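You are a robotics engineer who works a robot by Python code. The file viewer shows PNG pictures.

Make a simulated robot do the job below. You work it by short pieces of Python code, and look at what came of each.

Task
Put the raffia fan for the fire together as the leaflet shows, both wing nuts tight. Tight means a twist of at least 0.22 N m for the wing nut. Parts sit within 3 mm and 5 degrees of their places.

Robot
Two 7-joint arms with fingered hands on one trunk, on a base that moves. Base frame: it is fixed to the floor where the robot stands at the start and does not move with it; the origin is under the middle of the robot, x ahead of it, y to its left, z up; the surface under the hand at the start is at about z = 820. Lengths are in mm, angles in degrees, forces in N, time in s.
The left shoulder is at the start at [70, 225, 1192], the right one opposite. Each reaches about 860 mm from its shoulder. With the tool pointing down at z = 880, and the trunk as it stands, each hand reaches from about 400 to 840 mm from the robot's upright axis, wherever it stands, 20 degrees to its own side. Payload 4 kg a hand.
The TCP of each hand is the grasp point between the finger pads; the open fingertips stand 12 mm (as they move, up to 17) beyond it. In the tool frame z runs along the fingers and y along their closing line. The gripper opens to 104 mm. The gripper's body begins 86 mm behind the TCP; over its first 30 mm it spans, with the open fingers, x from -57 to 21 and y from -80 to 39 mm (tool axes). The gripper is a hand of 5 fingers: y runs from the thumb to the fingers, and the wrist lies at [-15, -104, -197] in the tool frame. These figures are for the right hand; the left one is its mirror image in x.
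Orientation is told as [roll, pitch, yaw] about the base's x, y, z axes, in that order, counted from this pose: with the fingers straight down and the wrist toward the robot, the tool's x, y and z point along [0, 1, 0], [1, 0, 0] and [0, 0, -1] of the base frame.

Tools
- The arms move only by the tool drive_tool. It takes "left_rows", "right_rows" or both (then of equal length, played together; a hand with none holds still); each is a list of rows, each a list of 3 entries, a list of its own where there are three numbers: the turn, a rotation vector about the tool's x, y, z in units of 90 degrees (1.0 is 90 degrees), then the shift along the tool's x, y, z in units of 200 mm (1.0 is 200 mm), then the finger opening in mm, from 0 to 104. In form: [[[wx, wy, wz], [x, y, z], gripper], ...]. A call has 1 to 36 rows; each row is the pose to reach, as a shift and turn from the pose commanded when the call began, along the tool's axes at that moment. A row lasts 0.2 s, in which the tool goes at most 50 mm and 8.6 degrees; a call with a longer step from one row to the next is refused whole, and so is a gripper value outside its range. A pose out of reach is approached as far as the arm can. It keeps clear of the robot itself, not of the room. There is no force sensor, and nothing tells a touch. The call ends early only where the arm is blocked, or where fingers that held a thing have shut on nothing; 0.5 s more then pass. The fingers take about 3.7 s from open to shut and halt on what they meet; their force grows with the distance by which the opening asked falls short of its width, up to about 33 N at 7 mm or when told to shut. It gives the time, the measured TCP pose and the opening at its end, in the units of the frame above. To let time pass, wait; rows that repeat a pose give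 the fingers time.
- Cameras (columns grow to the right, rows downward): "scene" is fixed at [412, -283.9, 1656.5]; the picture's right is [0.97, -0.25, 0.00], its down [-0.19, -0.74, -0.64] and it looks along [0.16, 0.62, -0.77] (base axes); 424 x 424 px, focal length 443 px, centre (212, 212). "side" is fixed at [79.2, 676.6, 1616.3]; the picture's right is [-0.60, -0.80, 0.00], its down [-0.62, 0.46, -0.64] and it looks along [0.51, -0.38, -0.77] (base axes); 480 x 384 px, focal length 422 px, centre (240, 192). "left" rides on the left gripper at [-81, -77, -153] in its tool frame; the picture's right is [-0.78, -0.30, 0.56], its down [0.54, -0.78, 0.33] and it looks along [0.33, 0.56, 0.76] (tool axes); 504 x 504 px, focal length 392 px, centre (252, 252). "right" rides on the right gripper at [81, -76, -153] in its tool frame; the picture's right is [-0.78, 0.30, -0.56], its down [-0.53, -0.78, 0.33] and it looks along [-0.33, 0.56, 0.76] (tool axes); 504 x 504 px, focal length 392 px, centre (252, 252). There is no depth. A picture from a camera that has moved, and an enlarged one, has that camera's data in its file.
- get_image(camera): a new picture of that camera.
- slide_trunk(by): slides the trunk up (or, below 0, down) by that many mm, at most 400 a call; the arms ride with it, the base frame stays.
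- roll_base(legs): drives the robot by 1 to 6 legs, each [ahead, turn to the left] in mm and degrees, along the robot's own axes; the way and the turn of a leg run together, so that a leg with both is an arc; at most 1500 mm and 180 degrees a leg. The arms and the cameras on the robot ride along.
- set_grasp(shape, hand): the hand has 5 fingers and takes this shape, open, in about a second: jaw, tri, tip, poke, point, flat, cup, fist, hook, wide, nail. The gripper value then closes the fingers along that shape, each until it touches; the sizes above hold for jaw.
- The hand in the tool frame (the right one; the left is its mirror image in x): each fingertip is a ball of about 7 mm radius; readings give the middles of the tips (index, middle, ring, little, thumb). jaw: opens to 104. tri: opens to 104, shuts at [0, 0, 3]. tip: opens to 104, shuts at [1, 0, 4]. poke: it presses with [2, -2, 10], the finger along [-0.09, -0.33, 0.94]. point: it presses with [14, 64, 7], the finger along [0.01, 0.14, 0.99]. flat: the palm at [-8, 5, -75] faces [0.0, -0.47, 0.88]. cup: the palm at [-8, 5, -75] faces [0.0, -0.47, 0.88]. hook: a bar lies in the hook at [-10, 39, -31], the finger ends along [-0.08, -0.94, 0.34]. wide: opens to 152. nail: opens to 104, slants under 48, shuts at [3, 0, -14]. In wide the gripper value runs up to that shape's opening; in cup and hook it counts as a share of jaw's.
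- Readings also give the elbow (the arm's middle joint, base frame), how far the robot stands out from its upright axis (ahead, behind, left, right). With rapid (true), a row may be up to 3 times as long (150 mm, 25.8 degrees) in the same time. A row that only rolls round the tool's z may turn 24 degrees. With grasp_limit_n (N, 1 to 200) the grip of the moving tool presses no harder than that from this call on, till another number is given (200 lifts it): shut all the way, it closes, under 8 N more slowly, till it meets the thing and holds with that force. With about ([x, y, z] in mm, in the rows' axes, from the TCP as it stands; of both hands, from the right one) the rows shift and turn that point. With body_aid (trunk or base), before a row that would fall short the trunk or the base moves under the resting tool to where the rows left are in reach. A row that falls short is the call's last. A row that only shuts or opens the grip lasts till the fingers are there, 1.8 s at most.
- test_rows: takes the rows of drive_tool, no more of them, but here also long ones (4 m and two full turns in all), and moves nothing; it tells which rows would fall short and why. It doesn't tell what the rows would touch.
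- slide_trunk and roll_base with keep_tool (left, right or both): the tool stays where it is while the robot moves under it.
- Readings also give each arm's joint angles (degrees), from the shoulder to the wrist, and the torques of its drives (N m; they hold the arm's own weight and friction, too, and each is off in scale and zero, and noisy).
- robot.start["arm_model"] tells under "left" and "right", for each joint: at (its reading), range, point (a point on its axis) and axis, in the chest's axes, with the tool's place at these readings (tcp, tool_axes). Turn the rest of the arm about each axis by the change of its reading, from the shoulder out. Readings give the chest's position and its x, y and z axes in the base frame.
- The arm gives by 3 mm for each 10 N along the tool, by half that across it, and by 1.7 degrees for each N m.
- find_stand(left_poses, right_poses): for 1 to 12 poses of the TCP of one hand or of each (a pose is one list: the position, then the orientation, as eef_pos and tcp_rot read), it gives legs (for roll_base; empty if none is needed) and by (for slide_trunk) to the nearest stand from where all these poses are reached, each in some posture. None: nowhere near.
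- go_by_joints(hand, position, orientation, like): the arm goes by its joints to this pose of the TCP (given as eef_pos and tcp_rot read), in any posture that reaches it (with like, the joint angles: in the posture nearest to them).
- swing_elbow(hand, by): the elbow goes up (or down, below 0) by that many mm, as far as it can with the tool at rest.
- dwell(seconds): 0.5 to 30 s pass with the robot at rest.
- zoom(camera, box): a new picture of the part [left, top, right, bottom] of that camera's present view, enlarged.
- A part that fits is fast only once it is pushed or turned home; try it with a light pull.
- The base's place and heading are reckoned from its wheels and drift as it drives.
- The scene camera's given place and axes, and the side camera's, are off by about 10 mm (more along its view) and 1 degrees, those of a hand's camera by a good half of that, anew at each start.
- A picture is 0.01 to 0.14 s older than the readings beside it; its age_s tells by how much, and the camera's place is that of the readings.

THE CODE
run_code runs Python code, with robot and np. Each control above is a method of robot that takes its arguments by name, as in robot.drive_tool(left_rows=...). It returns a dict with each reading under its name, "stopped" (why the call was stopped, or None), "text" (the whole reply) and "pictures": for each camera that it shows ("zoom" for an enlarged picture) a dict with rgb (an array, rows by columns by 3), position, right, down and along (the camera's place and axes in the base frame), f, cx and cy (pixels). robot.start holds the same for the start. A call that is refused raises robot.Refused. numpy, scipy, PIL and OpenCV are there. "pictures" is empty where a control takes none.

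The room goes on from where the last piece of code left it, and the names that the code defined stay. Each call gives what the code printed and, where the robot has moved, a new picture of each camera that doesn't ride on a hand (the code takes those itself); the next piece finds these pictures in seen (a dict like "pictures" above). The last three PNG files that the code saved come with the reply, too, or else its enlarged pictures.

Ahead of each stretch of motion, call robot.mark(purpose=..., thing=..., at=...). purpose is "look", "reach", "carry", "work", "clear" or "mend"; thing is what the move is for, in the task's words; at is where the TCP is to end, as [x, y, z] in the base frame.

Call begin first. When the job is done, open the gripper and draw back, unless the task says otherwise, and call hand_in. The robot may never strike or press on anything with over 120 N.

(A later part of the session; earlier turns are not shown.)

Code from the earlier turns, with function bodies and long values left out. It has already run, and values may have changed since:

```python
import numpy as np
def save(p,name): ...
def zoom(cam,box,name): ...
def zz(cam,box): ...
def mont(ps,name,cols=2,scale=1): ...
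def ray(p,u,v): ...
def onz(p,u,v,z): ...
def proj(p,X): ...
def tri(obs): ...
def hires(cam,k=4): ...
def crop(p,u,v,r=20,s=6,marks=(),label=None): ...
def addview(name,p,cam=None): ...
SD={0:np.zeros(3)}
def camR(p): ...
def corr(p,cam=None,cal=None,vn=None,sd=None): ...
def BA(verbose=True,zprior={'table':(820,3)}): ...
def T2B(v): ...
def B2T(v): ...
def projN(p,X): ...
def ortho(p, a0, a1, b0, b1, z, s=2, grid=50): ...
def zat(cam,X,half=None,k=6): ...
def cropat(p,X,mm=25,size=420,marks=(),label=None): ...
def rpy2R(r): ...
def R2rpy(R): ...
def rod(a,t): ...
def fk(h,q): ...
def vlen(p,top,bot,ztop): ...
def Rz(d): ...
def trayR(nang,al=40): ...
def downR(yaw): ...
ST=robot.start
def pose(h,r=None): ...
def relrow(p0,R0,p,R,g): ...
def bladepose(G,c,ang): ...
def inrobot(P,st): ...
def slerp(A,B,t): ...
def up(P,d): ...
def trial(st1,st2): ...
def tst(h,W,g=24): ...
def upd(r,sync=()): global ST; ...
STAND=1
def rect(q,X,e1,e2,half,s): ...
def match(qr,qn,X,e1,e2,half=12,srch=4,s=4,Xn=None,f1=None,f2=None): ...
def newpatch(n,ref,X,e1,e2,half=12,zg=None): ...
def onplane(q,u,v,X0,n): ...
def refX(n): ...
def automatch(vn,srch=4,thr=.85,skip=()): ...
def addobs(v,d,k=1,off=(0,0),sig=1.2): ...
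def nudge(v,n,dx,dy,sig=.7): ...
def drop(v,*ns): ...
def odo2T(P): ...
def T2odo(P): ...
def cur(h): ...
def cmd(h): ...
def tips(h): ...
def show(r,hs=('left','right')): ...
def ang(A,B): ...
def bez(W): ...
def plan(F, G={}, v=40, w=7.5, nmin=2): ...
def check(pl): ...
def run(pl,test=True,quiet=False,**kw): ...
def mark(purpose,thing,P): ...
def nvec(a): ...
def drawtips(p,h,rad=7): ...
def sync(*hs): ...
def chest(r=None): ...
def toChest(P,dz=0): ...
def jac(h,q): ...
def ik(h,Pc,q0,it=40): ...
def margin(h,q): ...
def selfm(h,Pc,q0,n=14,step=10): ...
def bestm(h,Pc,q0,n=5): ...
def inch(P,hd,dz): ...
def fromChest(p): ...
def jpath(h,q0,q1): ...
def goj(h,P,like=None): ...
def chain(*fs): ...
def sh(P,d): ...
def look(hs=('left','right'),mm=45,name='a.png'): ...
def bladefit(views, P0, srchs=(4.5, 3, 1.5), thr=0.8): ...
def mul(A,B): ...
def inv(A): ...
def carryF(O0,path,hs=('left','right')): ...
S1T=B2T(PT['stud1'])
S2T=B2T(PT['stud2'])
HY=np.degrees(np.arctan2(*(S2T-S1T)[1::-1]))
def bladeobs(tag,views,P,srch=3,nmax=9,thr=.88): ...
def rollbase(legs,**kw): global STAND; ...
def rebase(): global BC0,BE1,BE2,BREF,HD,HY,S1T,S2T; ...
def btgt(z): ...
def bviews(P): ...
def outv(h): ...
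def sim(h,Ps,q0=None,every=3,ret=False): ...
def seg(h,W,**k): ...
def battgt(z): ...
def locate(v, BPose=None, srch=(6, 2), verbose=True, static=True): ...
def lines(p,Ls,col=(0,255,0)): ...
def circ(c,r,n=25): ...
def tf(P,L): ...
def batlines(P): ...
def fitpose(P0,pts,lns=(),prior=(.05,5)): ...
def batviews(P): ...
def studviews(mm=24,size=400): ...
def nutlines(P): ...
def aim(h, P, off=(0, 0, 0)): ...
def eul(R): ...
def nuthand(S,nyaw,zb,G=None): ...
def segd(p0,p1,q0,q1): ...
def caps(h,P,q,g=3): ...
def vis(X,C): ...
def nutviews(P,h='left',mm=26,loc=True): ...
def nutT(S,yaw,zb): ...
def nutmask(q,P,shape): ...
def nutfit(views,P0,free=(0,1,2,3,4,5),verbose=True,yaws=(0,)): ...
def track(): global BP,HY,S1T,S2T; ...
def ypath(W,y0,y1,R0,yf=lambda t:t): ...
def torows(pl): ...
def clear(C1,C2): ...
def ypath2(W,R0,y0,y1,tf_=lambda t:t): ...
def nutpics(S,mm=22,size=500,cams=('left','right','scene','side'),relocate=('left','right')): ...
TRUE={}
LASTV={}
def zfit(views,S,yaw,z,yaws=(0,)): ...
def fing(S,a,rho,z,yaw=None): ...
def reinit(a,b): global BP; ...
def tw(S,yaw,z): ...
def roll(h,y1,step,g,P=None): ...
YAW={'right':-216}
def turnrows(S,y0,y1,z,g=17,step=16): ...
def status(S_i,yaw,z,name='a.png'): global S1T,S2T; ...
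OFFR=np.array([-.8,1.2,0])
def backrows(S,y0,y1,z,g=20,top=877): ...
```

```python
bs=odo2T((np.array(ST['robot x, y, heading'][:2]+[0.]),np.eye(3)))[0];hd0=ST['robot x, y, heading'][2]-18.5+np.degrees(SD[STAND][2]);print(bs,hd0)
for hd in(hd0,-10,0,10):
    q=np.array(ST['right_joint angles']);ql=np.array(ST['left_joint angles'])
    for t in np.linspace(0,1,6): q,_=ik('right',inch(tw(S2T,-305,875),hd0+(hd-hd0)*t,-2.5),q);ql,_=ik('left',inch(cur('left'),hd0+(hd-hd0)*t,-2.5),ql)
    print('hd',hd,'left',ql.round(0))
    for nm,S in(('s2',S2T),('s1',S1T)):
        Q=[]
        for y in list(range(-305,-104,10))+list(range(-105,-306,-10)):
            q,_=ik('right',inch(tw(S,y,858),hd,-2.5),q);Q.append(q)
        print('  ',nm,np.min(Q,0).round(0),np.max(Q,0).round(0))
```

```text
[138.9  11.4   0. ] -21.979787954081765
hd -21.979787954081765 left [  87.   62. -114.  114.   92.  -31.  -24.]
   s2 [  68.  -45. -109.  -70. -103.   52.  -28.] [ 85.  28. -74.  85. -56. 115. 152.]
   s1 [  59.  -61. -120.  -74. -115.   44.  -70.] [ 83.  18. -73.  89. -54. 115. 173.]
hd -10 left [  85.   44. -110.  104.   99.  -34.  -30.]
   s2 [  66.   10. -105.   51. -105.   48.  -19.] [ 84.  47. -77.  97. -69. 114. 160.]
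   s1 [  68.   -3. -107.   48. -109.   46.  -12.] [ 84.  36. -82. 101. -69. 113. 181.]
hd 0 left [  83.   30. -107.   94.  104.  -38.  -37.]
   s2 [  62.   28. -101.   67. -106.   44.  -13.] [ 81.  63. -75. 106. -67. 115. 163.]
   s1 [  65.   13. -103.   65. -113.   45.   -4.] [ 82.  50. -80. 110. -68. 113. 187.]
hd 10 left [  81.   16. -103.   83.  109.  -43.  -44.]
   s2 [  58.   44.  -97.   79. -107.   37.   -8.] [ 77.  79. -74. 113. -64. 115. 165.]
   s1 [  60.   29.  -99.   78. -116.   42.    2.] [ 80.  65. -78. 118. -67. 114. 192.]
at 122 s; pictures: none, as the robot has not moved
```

```python
c=cmd('right')[0]
r=run({'right':[(tw(c,-300,c[2]+8),20),(tw(c,-292,880),20)]},quiet=True)
r=rollbase([[0,18]],keep_tool='both');print(r['text'][:80])
N2,pz=status(2,24,846)
print(TRUE['right'][0]-cur('right')[0],R2rpy(TRUE['right'][1])-R2rpy(cur('right')[1]),TRUE['left'][0]-cur('left')[0],R2rpy(TRUE['left'][1])-R2rpy(cur('left')[1]))
```

```text
t 127.2 stopped None chest z 1189.3
left T [622.1  18.3 842.5] rpy [  0.3  -0.3 -90. ] err [-0.4 -1.7  4.6] [-0.3 -0.4  0.2] gap 17.3 q [83.3, 35.0, -107.6, 97.7, 102.2, -36.2, -34.2] elb [ 509.3  391.1 1153.1]
   tips [[-0.2, 13.6, 2.5], [9.3, -4.4, -47.2], [25.6, -6.5, -55.9], [37.0, -8.0, -63.0], [-0.1, -13.0, 1.3]] tq [11.19, -0.43, 3.13, 1.82, 0.21, 0.31, -0.15]
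right T [ 642.5 -208.9  881.5] rpy [-0.1 -0.2 68.2] err [ 2.  -1.5  1.8] [ 0.2 -0.4  0.1] gap 20.9 q [64.5, 55.1, -75.3, 98.1, -83.1, 54.5, 141.6] elb [ 362.1 -486.4 1103.1]
   tips [[-0.5, 18.1, 3.4], [-9.2, -2.7, -47.1], [-25.6, -7.0, -55.4], [-35.7, -8.3, -61.4], [0.5, -17.7, 2.6]] tq [14.42, 2.94, 7.53, 2.08, 0.26, -0.87, 0.24]
[124.0, 57.8, 14.9]
t: 127.2
left_eef_pos: [581.6, 216.7, 842.5]
left_tcp_rot: [0.3, -0.3, -71.2]
le
track [23, 36] med 0.04 studs [ 634.  -104.4  852.4] [ 642.7 -208.6  852.5] -85.2
locate 26 0 med 0.02 [-0.07, 0.09, -0.02] [-0.5 -0.6 -0.6]
locate 16 8 med 0.03 [0.08, -0.09, -0.06] [-0.7 -0.  -0.4]
nut bottom 846.0 yaw 24.3 (to fan 109.5) tcp-stud [-0.6 -0.1 28.8] true-cmd [ 1.6 -1.3  1.6]
[-0.4  0.2 -0.2] [-0.1 -0.1 -0.1] [-1.  -0.5 -0.7] [-0.1 -0.  -0. ]
at 127 s; pictures: scene, side, a.png
```

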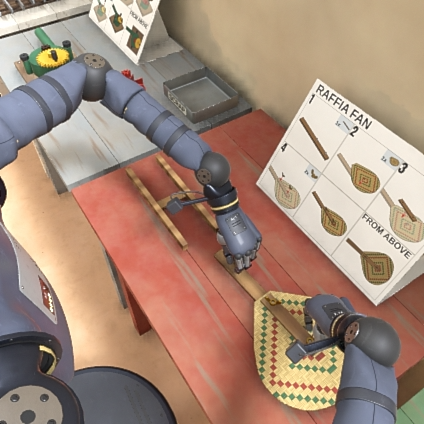

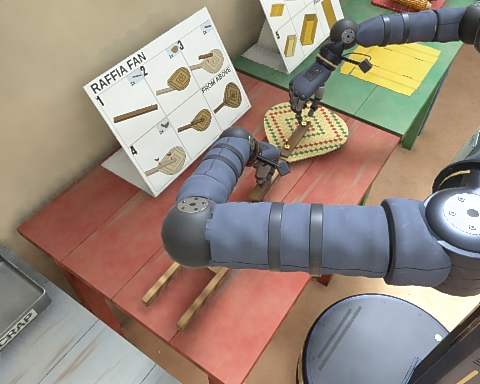

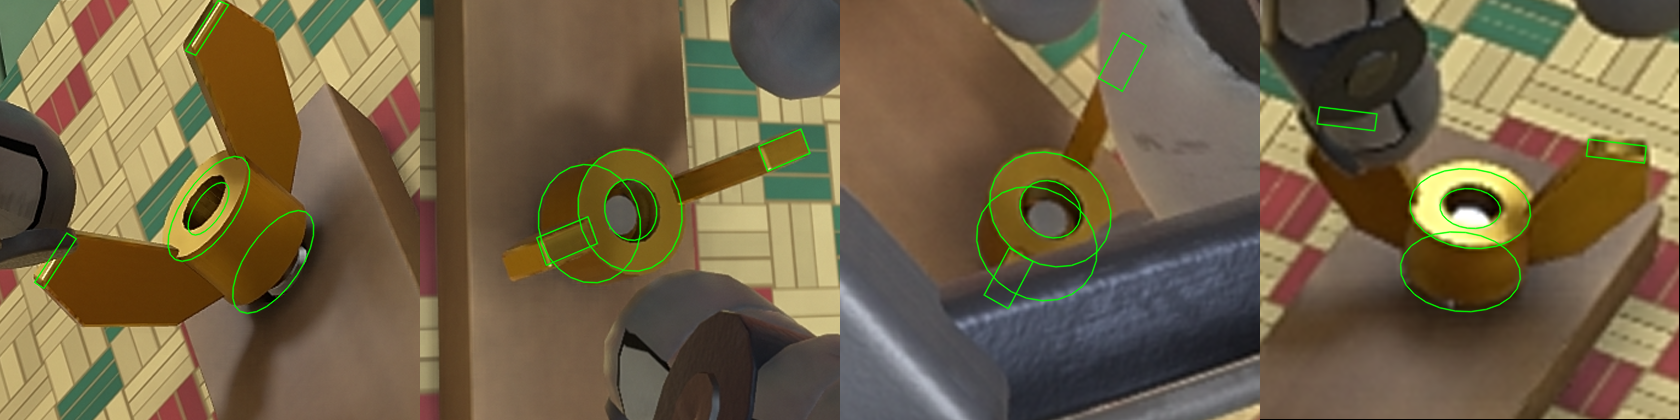

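```python
OFFR=np.array([-1.,1.3,0])
def back2(S,y0,y1,z,g=20,top=880):
    T=np.array([S[0],S[1],0])+OFFR;c=cmd('right')[0]
    L=[(tw(T,y0+8,top),g)];a,b=y0+8,y1-10;n=int(np.ceil((b-a)/22));L+=[(tw(T,a+(b-a)*(i+1)/n,top),g) for i in range(n)]
    return L+[(tw(T,y1-3,top-4),g),(tw(T,y1,z+6),g),(tw(T,y1,z),g)]
mark('work','wing nut',tw(S2T,0,858))
r=run({'right':back2(S2T,-292,-102,856.3)+turnrows(S2T,-102,-303,856.3,20)})
N2,pz=status(2,20,845.3)
```

```text
t 133.5 stopped None chest z 1189.7
right T [ 643.6 -210.7  858.5] rpy [-0.2 -0.4 57.4] err [ 1.8 -3.4  2.2] [ 0.2 -0.4  0.4] gap 18.6 q [91.8, 54.4, -116.7, 101.4, -77.8, 29.4, 154.7] elb [ 383.7 -483.1 1183.8]
   tips [[-0.5, 18.1, 3.4], [-9.2, -2.7, -47.1], [-25.6, -7.0, -55.4], [-35.7, -8.3, -61.4], [0.5, -17.7, 2.6]] tq [14.93, 0.32, 7.89, 1.15, 0.11, -0.96, 0.22]
track [18, 30] med 0.04 studs [ 635.3 -104.4  852.4] [ 644.7 -208.6  852.5] -84.8
locate 26 0 med 0.02 [-0.08, 0.06, -0.01] [-0.6 -0.7 -0.8]
locate 13 6 med 0.03 [-0.05, -0.07, -0.07] [-1.5 -0.1 -0.9]
nut bottom 845.3 yaw 31.0 (to fan 115.8) tcp-stud [-2.5 -2.   5.2] true-cmd [ 0.5 -3.3  1.4]
at 134 s; pictures: scene, side, a.png
```

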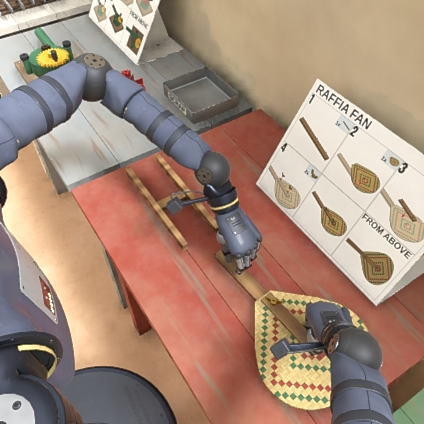

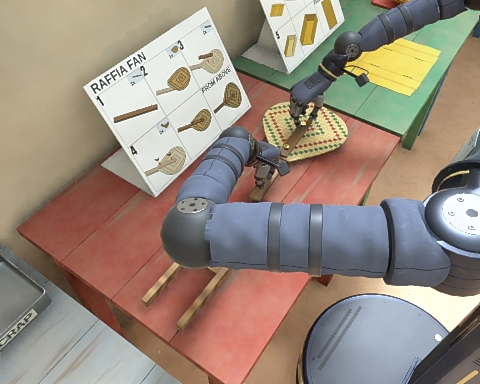

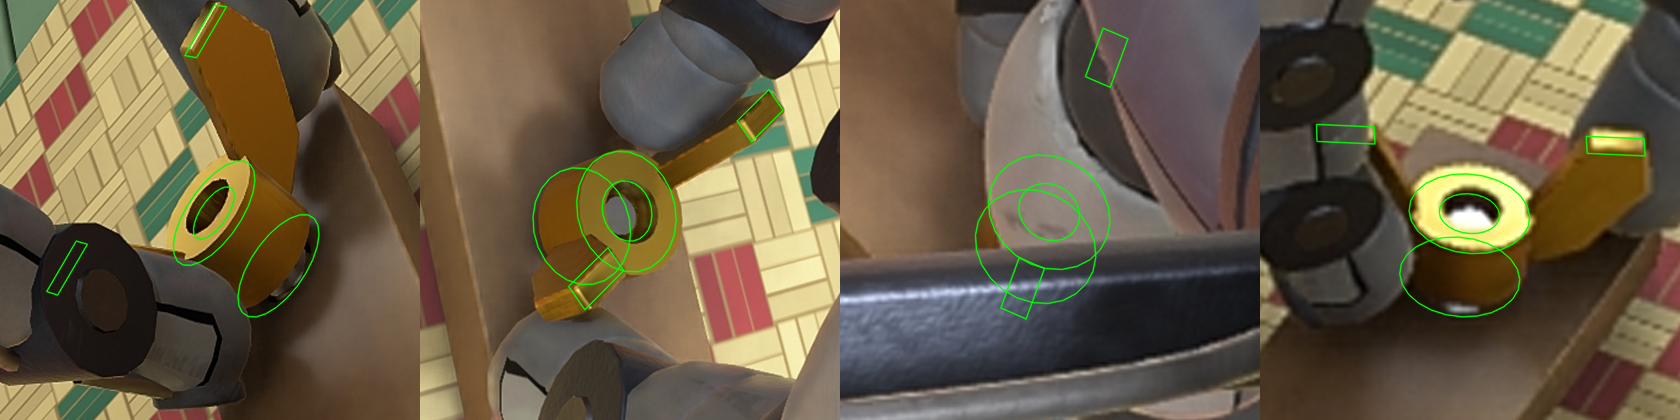

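```python
OFFR=np.array([-.5,2.3,0])
r=run({'right':backrows(S2T,-303,-98,856.8,20,880)+turnrows(S2T,-98,-303,856.8,20)})
N2,pz=status(2,28,845.8,'a.png')
d=(TRUE['right'][0]-S2T)[:2];yy=eul(N2[1])[2]%180
if np.linalg.norm(d)<4.5 and abs(yy-28)<10:
    r=run({'right':backrows(S2T,-303,-98,856.5,20,880)+turnrows(S2T,-98,-303,856.5,20)})
    N2,pz=status(2,28,845.3,'b.png')
```

```text
t 139.8 stopped None chest z 1190.5
right T [ 646.8 -207.9  858.5] rpy [-0.3 -0.4 57.4] err [ 2.6 -1.5  1.7] [ 0.2 -0.5  0.4] gap 21.4 q [91.8, 53.8, -116.8, 100.7, -77.1, 29.4, 154.1] elb [ 385.1 -482.3 1190.2]
   tips [[-0.5, 18.1, 3.4], [-9.2, -2.7, -47.1], [-25.6, -7.0, -55.4], [-35.7, -8.3, -61.4], [0.5, -17.9, 2.1]] tq [15.13, 0.32, 7.32, 1.02, -0.01, -1.1, 0.28]
track [18, 30] med 0.05 studs [ 636.6 -104.3  852.4] [ 646.7 -208.4  852.5] -84.4
locate 27 0 med 0.02 [-0.04, -0.04, 0.01] [-0.2 -1.1  0.9]
locate 13 6 med 0.03 [-0.04, -0.18, -0.06] [-1.1 -0.2 -0.6]
nut bottom 845.0 yaw 30.3 (to fan 114.7) tcp-stud [-0.6  0.3  5.7] true-cmd [ 1.9 -1.8  1.4]
t 146.1 stopped None chest z 1190.4
right T [ 649.1 -207.5  858.4] rpy [-0.2 -0.4 57.3] err [ 2.9 -1.3  1.9] [ 0.2 -0.4  0.3] gap 18.5 q [94.4, 52.7, -120.6, 100.3, -74.5, 27.4, 153.0] elb [ 389.6 -482.5 1195.6]
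   tips [[-0.5, 18.1, 3.4], [-9.2, -2.7, -47.1], [-25.6, -7.0, -55.4], [-35.7, -8.3, -61.4], [0.2, -16.9, 2.7]] tq [14.54, -0.81, 7.68, 0.02, -0.04, -1.04, 0.17]
track [18, 31] med 0.05 studs [ 637.7 -104.2  852.4] [ 648.3 -208.3  852.5] -84.2
locate 27 0 med 0.01 [-0.04, -0.04, 0.01] [-0.2 -1.   1. ]
locate 14 6 med 0.03 [0.01, -0.16, -0.16] [-0.6 -0.5  0.9]
nut bottom 844.4 yaw 30.2 (to fan 114.4) tcp-stud [0.5 0.1 7. ] true-cmd [ 2.5 -2.   3. ]
at 146 s; pictures: scene, side, a.png, b.png
```

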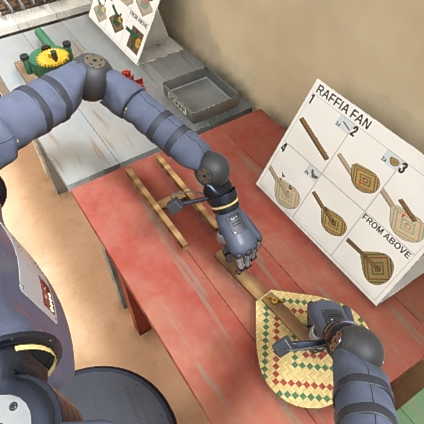

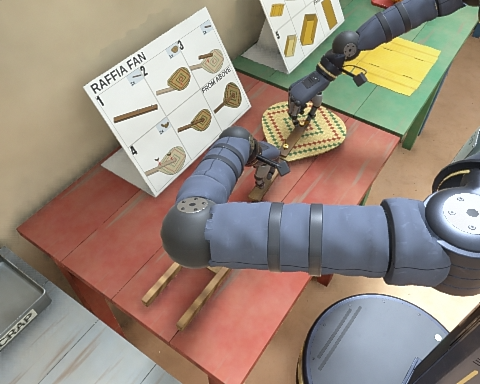

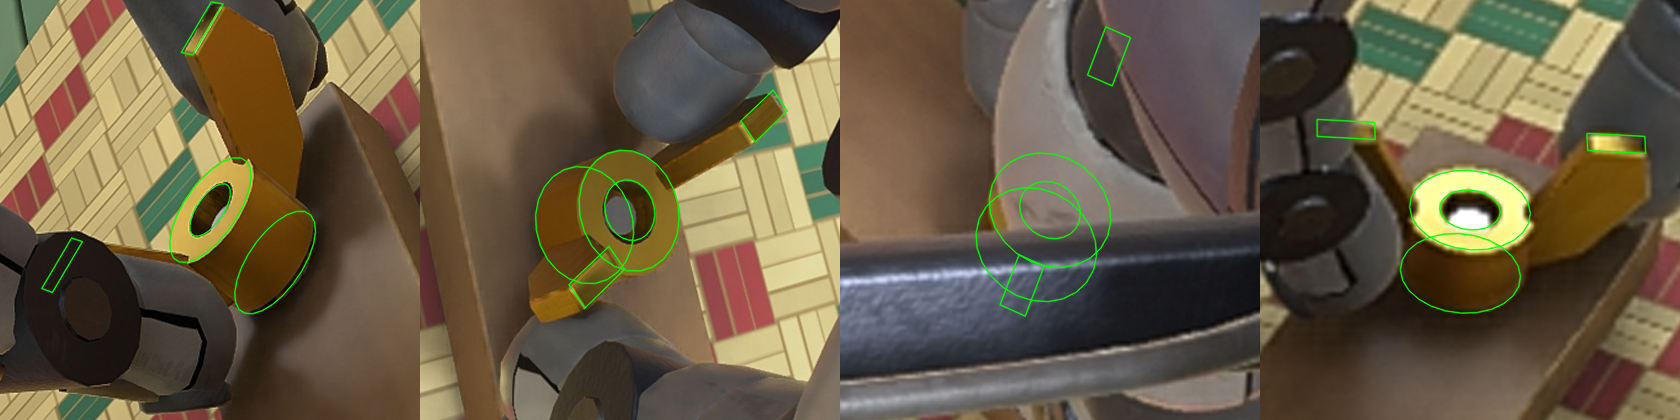

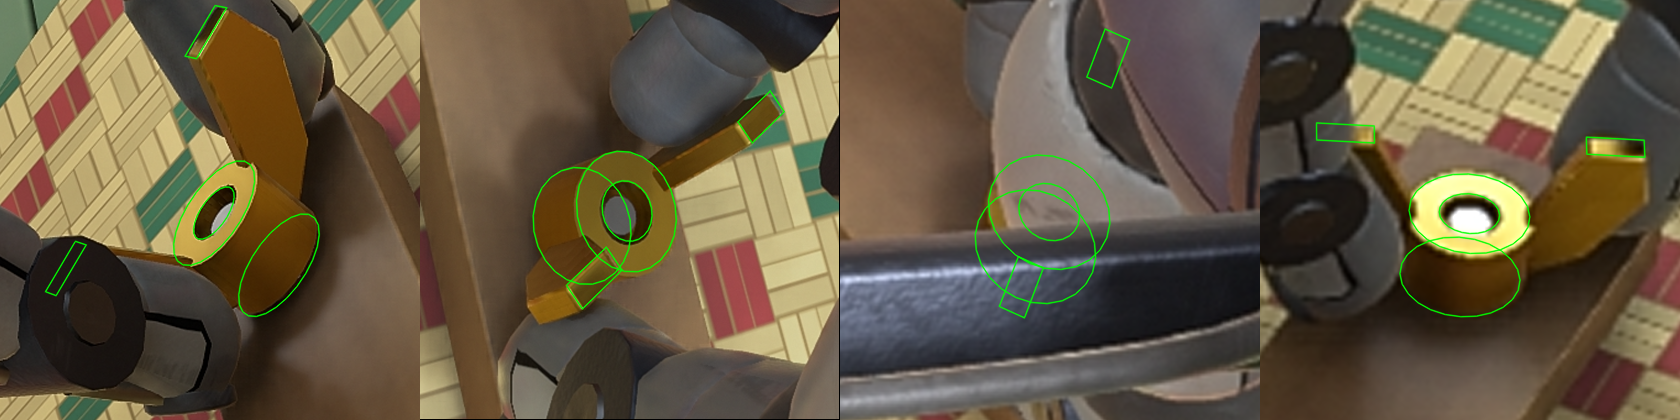

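```python
OFFR=np.array([-2.2,2.0,0])
r=run({'right':backrows(S2T,-303,-98,856,20,880)+turnrows(S2T,-98,-222,856,20)})
N2,pz=status(2,110,845.0,'a.png')
mont([cropat(dict(zat('left',T2B(S2T),k=6),name=LASTV['left']),T2B(S2T+[0,0,-4]),13,600)],'b.png',1)
```

```text
t 151.1 stopped None chest z 1190.3
right T [ 648.  -209.   857.8] rpy [ -0.5   0.  137.9] err [ 1.9 -2.7  1.8] [ 0.4 -0.3 -0.1] gap 22.1 q [84.6, 32.1, -106.5, 65.1, -51.1, 84.9, 63.3] elb [ 468.  -390.6 1158.1]
   tips [[-0.5, 18.1, 3.4], [-9.4, -2.5, -47.5], [-25.6, -7.0, -55.4], [-35.7, -8.3, -61.4], [1.3, -17.3, 2.5]] tq [17.68, 1.28, 6.33, 0.47, 0.4, 0.14, 0.23]
track [30, 33] med 0.04 studs [ 637.5 -104.5  852.4] [ 647.9 -208.6  852.5] -84.2
locate 27 0 med 0.01 [-0.05, -0.03, 0.02] [-0.2 -1.1  0.9]
locate 24 0 med 0.02 [0.03, 0.07, -0.07] [ 0.4 -0.9  0. ]
nut bottom 844.2 yaw 109.2 (to fan 13.5) tcp-stud [ 0.2 -1.3  5.4] true-cmd [ 2.  -3.6  1.9]
at 151 s; pictures: scene, side, a.png, b.png
```

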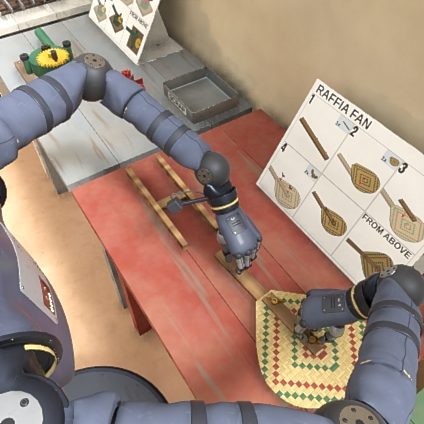

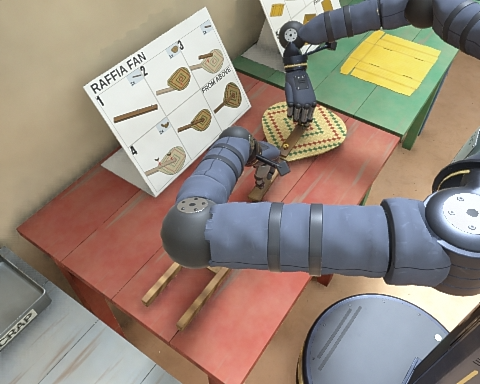

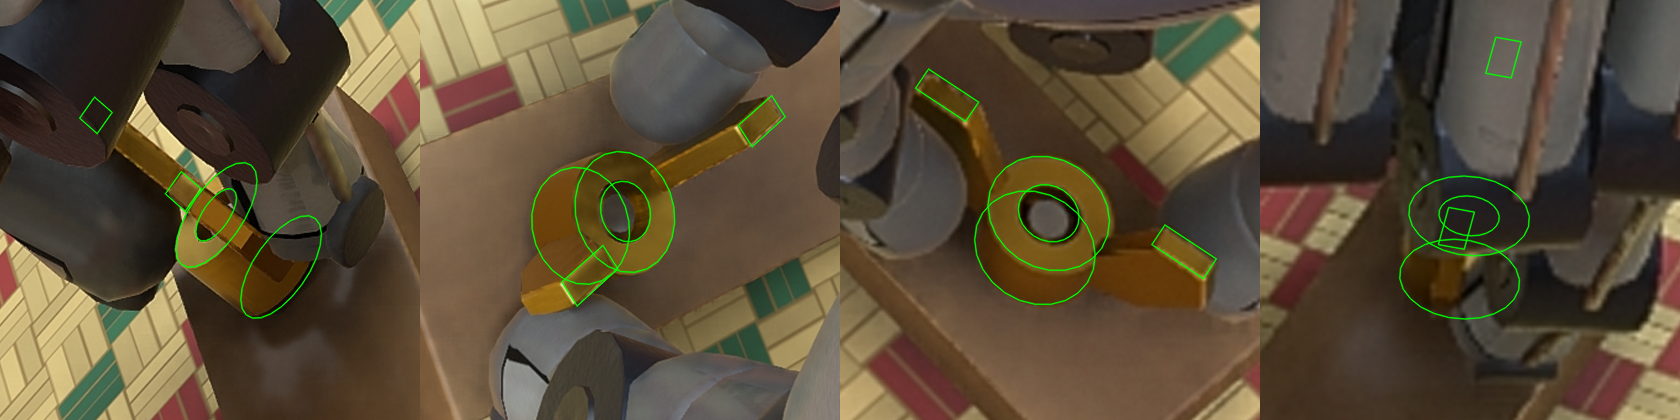

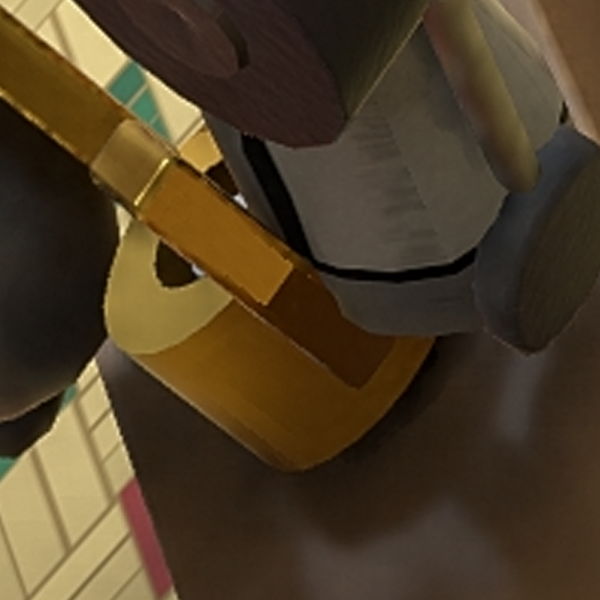

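```python
YAW['right']=-222
def step(dy,i,z,shift=(0,0,0),g=20,name='a.png'):
    c=cmd('right')[0]+np.array(shift,float);y0=YAW['right'];n=max(2,int(np.ceil(abs(dy)/8.)))
    r=run({'right':[(tw(c,y0+dy*(k+1)/n,c[2]),g) for k in range(n)]});YAW['right']=y0+dy
    N,pz=status(i,y0+dy-28,z,name);print('hand ahead of wing',round((R2rpy(TRUE['right'][1])[2]-eul(N[1])[2]+90)%180-90,1));return N
N2=step(-24,2,845,(0,1,0))
```

```text
t 152.2 stopped None chest z 1190.3
right T [ 647.9 -209.6  858.1] rpy [ -0.2   0.  114.1] err [ 1.8 -4.3  2.1] [ 0.1 -0.2  0.1] gap 18.0 q [84.6, 39.9, -105.9, 74.1, -49.2, 70.4, 82.6] elb [ 444.1 -427.5 1155.5]
   tips [[-0.5, 18.1, 3.4], [-9.5, -3.7, -47.0], [-25.6, -7.0, -55.4], [-35.7, -8.3, -61.4], [0.5, -19.8, 3.6]] tq [16.66, 0.18, 7.02, 0.73, 0.65, -0.2, 0.25]
track [28, 33] med 0.05 studs [ 637.4 -104.5  852.4] [ 647.8 -208.6  852.5] -84.3
locate 28 0 med 0.02 [-0.03, -0.06, 0.02] [-0.4 -1.3  0.7]
locate 20 0 med 0.02 [0.01, -0.06, -0.05] [-0.4 -0.9 -0.7]
nut bottom 844.5 yaw 88.4 (to fan 172.7) tcp-stud [-0.3 -1.8  4.9] true-cmd [ 1.4 -5.1  1.4]
hand ahead of wing 25.6
at 152 s; pictures: scene, side, a.png
```

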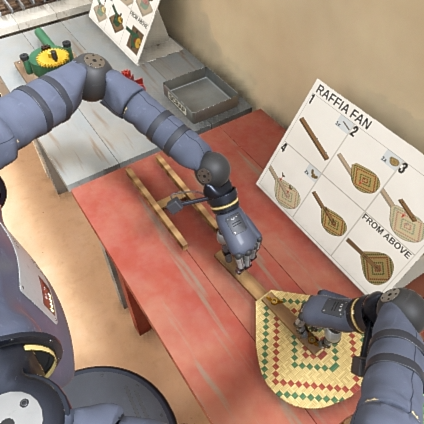

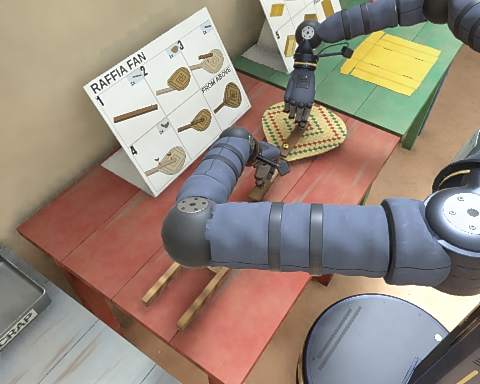

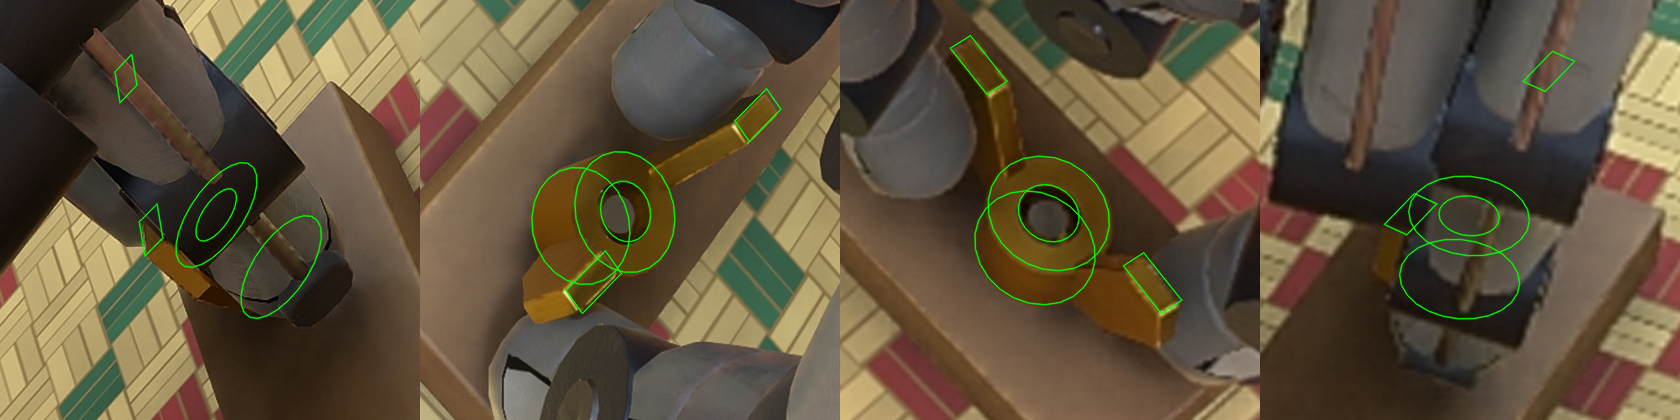

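```python
N2=step(-12,2,845,(-.3,1.6,.5),g=14)
```

```text
t 153.1 stopped None chest z 1190.3
right T [ 649.  -207.   858.1] rpy [ -0.5  -0.1 102.1] err [ 3.2 -3.3  1.6] [ 0.2 -0.5  0.1] gap 14.8 q [85.1, 44.0, -106.5, 80.1, -50.2, 61.4, 93.2] elb [ 431.5 -445.3 1163.8]
   tips [[1.2, 8.8, 2.2], [-7.7, -2.8, -53.3], [-25.0, -6.9, -60.8], [-36.1, -7.2, -66.6], [-1.6, -12.1, 2.4]] tq [15.83, -0.82, 7.81, 1.65, 1.09, -0.44, 0.26]
track [25, 32] med 0.04 studs [ 637.3 -104.2  852.4] [ 647.6 -208.3  852.5] -84.3
locate 28 0 med 0.02 [-0.04, -0.04, 0.01] [-0.3 -1.1  0.9]
locate 19 1 med 0.02 [0.04, 0.09, -0.03] [-1.5 -1.4  0.6]
nut bottom 844.3 yaw 69.3 (to fan 153.6) tcp-stud [-0.6  0.6  6.3] true-cmd [ 1.2 -4.   2.3]
hand ahead of wing 32.8
at 153 s; pictures: scene, side, a.png
```

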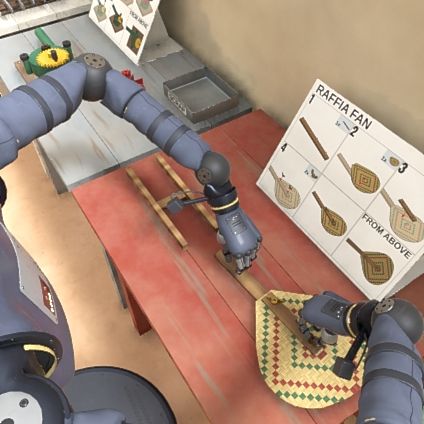

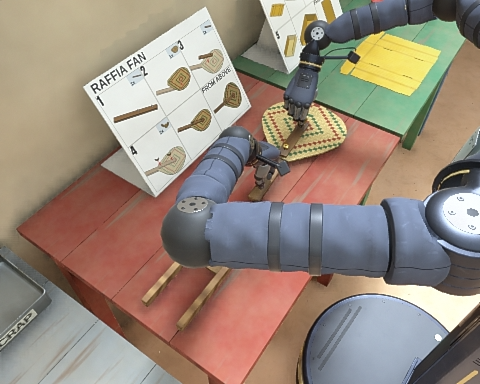

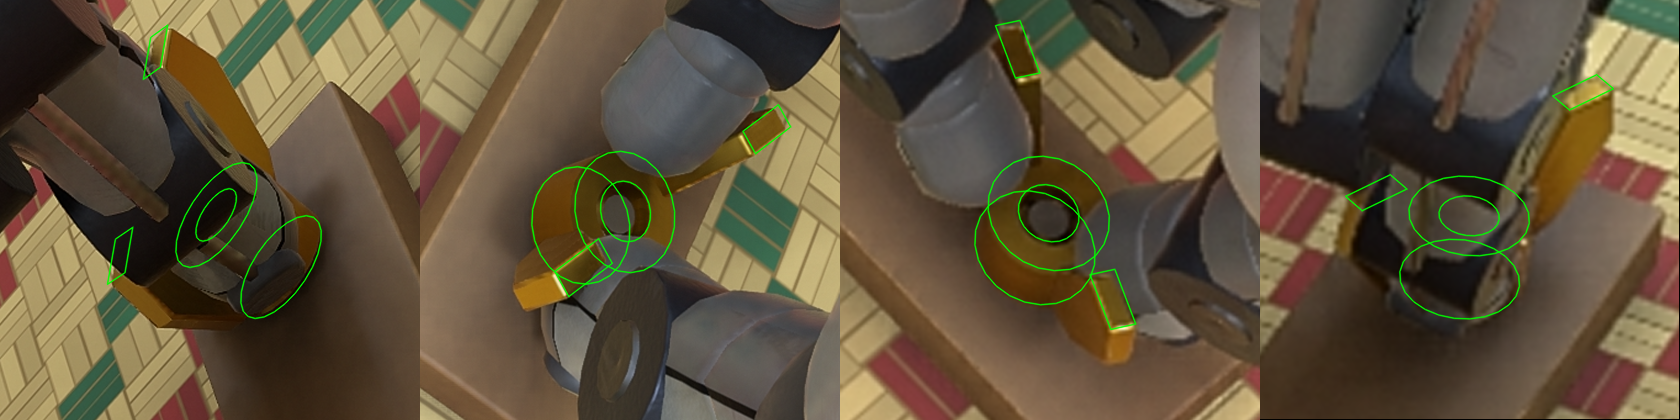

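```python
N2=step(-24,2,844.8,(0,0,-1),g=14)
```

```text
t 154.2 stopped None chest z 1190.6
right T [ 649.3 -206.7  860.3] rpy [-0.3 -0.3 78. ] err [ 3.5 -3.   4.8] [ 0.2 -0.4  0. ] gap 11.8 q [88.4, 50.1, -111.4, 91.2, -56.6, 42.7, 118.6] elb [ 403.5 -470.6 1171.2]
   tips [[0.3, 7.9, 2.6], [-8.1, -3.5, -58.9], [-25.3, -4.8, -65.2], [-36.5, -5.6, -70.2], [-2.0, -6.8, 0.8]] tq [12.28, 0.07, 5.66, 1.19, 0.15, -0.67, 0.24]
track [22, 36] med 0.05 studs [ 637.3 -104.2  852.4] [ 647.8 -208.3  852.5] -84.3
locate 28 0 med 0.01 [-0.04, -0.05, 0.0] [-0.1 -1.1  0.8]
locate 15 4 med 0.02 [0.08, -0.03, -0.08] [-0.5 -2.  -0.1]
nut bottom 844.0 yaw 45.9 (to fan 130.1) tcp-stud [ 0.7 -0.1  7.8] true-cmd [ 2.7 -4.7  4.8]
hand ahead of wing 32.1
at 154 s; pictures: scene, side, a.png
```

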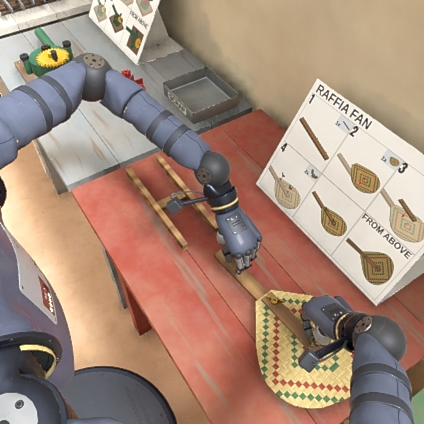

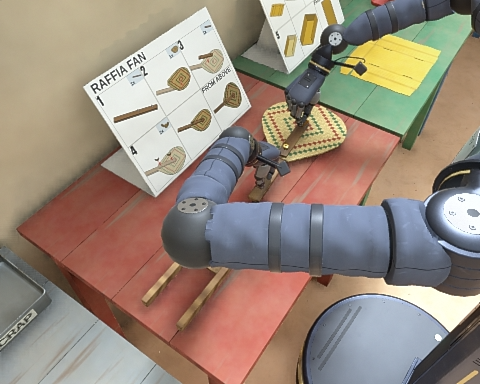

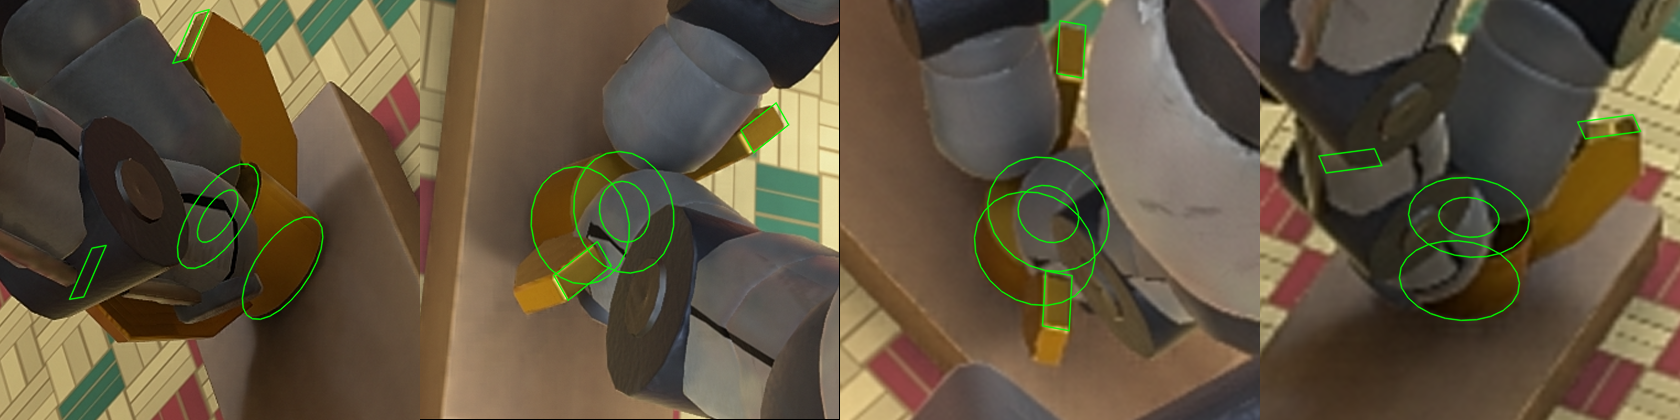

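```python
c=cmd('right')[0]
r=run({'right':[(tw(c,y,c[2]),14) for y in(-290,-298,-303)]})
OFFR=np.array([-1.,2.5,0])
r=run({'right':backrows(S2T,-303,-100,856.5,20,880)+turnrows(S2T,-100,-150,856.5,16,step=12)},grasp_limit_n=3);YAW['right']=-150
N2,pz=status(2,0,844.7);print('ahead',(R2rpy(TRUE['right'][1])[2]-eul(N2[1])[2]+90)%180-90)
```

```text
t 155.4 stopped None chest z 1189.3
right T [ 650.1 -204.4  862.8] rpy [-0.3 -0.9 56.9] err [ 4.3 -0.7  7.3] [ 0.6 -0.7 -0.1] gap 12.5 q [97.1, 51.6, -123.7, 100.8, -72.8, 25.3, 153.3] elb [ 394.1 -475.  1207.1]
   tips [[0.4, 15.0, 3.9], [-10.0, -4.7, -47.0], [-25.4, -6.6, -55.9], [-37.7, -8.2, -62.0], [-0.1, -14.4, 2.7]] tq [10.68, -0.24, 2.77, 1.23, -0.11, 0.49, 0.18]
t 160.1 stopped None chest z 1190.1
right T [ 648.1 -210.5  858.6] rpy [   0.1    0.  -150.2] err [ 1.3 -4.7  2.1] [-0.1 -0.  -0.2] gap 17.1 q [86.7, 19.0, -110.5, 66.0, -76.1, 105.2, 12.3] elb [ 506.2 -323.5 1166.1]
   tips [[0.9, 14.3, 3.8], [-8.9, -2.9, -52.8], [-25.0, -6.2, -60.8], [-36.4, -8.4, -65.8], [-1.0, -16.4, 3.1]] tq [17.56, -1.65, 6.15, 0.46, 0.58, -0.09, 0.15]
track [5, 31] med 0.03 studs [ 632.7 -103.9  852.4] [ 640.  -208.3  852.5] -86.0
locate 21 0 med 0.02 [-0.05, -0.02, -0.03] [-0.  -0.9  1. ]
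locate 23 0 med 0.02 [-0.08, 0.24, -0.11] [ 1.4 -0.6  0.4]
nut bottom 843.9 yaw 0.0 (to fan 86.0) tcp-stud [ 8.6 -3.   7. ] true-cmd [ 1.8 -5.5  3. ]
ahead 29.67092593980061
at 160 s; pictures: scene, side, a.png
```

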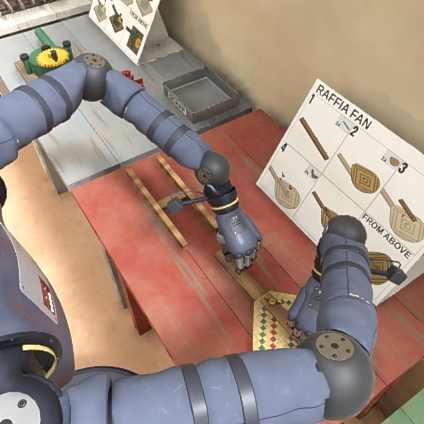

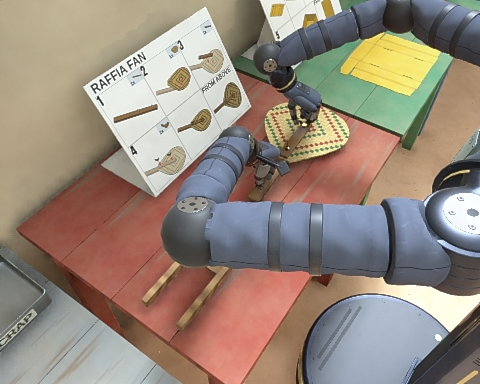

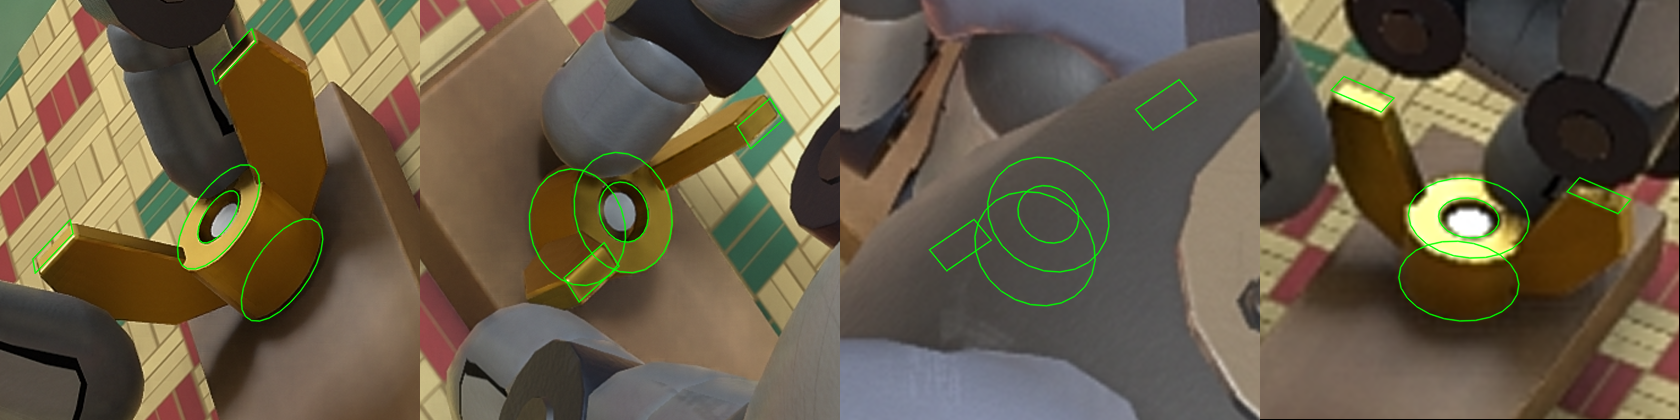

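```python
show(ST,('left',))
hb=S1T+(S1T-S2T)/np.linalg.norm(S1T-S2T)*133;c0=cmd('left');dl=TRUE['left'][0]-c0[0];print(hb,dl,c0[0])
H=(np.array([hb[0]-dl[0]*.7,hb[1]-dl[1]*.7,835.]),c0[1]@TRUE['left'][1].T@downR(HY))
mark('mend','handle',H)
r=run({'left':[(sh(c0,[0,0,8]),20),(sh(c0,[0,0,15]),56),(sh(slerp(c0,H,.5),[0,0,17]),56),(sh(H,[0,0,18]),56),(sh(H,[0,0,17]),56),(sh(H,[0,0,16]),56),(sh(H,[0,0,15]),56),(sh(H,[0,0,13]),56),(sh(H,[0,0,9]),56),(sh(H,[0,0,4]),56),(H,56)]},grasp_limit_n=1)
track();print(tips('left')[[0,4]])
OFFR=np.array([-1.6,4.8,0]);c=cmd('right')[0];T=S2T+OFFR
mark('mend','wing nut',tw(S2T,0,858))
r=run({'right':[(tw(c,-142,856.5),18),(tw(c*.8+T*.2,-134,856.5),18),(tw(c*.4+T*.6,-130,856.5),18),(tw(T,-130,856.5),18),(tw(T,-138,856.5),18),(tw(T,-146,856.5),18),(tw(T,-154,856.5),18),(tw(T,-160,856.5),18)]});YAW['right']=-160
N2,pz=status(2,0,844.7);print('ahead',(R2rpy(TRUE['right'][1])[2]-eul(N2[1])[2]+90)%180-90)
```

```text
t 160.1 stopped None chest z 1190.1
left T [622.6  18.9 845.3] rpy [  0.2  -0.1 -89.9] err [ 0.1 -1.1  7.4] [-0.1 -0.3  0.3] gap 19.9 q [83.3, 35.0, -107.4, 97.8, 102.1, -36.3, -34.1] elb [ 512.9  389.2 1150.4]
   tips [[-0.3, 16.0, 4.0], [9.3, -4.4, -47.2], [25.6, -6.5, -55.9], [37.0, -8.0, -63.0], [-0.6, -19.6, 3.4]] tq [14.39, -0.29, 4.85, 1.41, 0.39, 0.55, -0.1]
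[623.4  28.8 852.3] [-0.2 -2.1  8.5] [622.5  20.  837.9]
t 162.8 stopped None chest z 1190.2
left T [623.9  27.5 843.3] rpy [  0.3  -0.2 -86.2] err [ 0.3 -2.8  8.3] [-0.3 -0.6  0.1] gap 55.5 q [83.5, 36.7, -108.0, 99.3, 98.8, -34.9, -28.9] elb [ 505.8  399.8 1152.8]
   tips [[0.6, 33.5, 4.1], [9.3, -4.4, -47.2], [25.6, -6.5, -55.9], [37.0, -8.0, -63.0], [-0.7, -36.4, 2.1]] tq [13.11, -0.18, 3.73, 1.35, 0.06, 0.25, -0.17]
track [5, 30] med 0.02 studs [ 632.8 -102.   852.4] [ 639.9 -206.4  852.5] -86.1
[[626.7  -5.9 839.3]
 [620.8  63.7 841.1]]
t 164.9 stopped None chest z 1190.1
right T [ 641.5 -205.9  857.5] rpy [   0.1    0.4 -159.8] err [ 3.2 -4.4  1. ] [ 0.  -0.4  0.2] gap 18.4 q [86.7, 20.2, -110.2, 66.2, -71.2, 103.7, 20.5] elb [ 502.  -328.6 1166.3]
   tips [[0.8, 16.2, 4.7], [-8.1, -2.4, -47.3], [-24.7, -6.4, -55.6], [-37.0, -8.1, -62.9], [-0.3, -17.4, 3.3]] tq [18.74, -1.05, 5.85, 0.32, 0.42, 0.16, 0.18]
track [5, 31] med 0.03 studs [ 632.9 -102.   852.4] [ 639.9 -206.3  852.5] -86.1
locate 21 0 med 0.01 [0.04, 0.04, -0.08] [-1.  -1.7  0.3]
locate 22 0 med 0.02 [0.03, 0.22, -0.09] [ 1.1  0.  -0.4]
nut bottom 843.9 yaw -8.9 (to fan 77.2) tcp-stud [2.1 0.5 5. ] true-cmd [ 3.8 -4.3  1. ]
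ahead 29.05200632888065
at 165 s; pictures: scene, side, a.png
```

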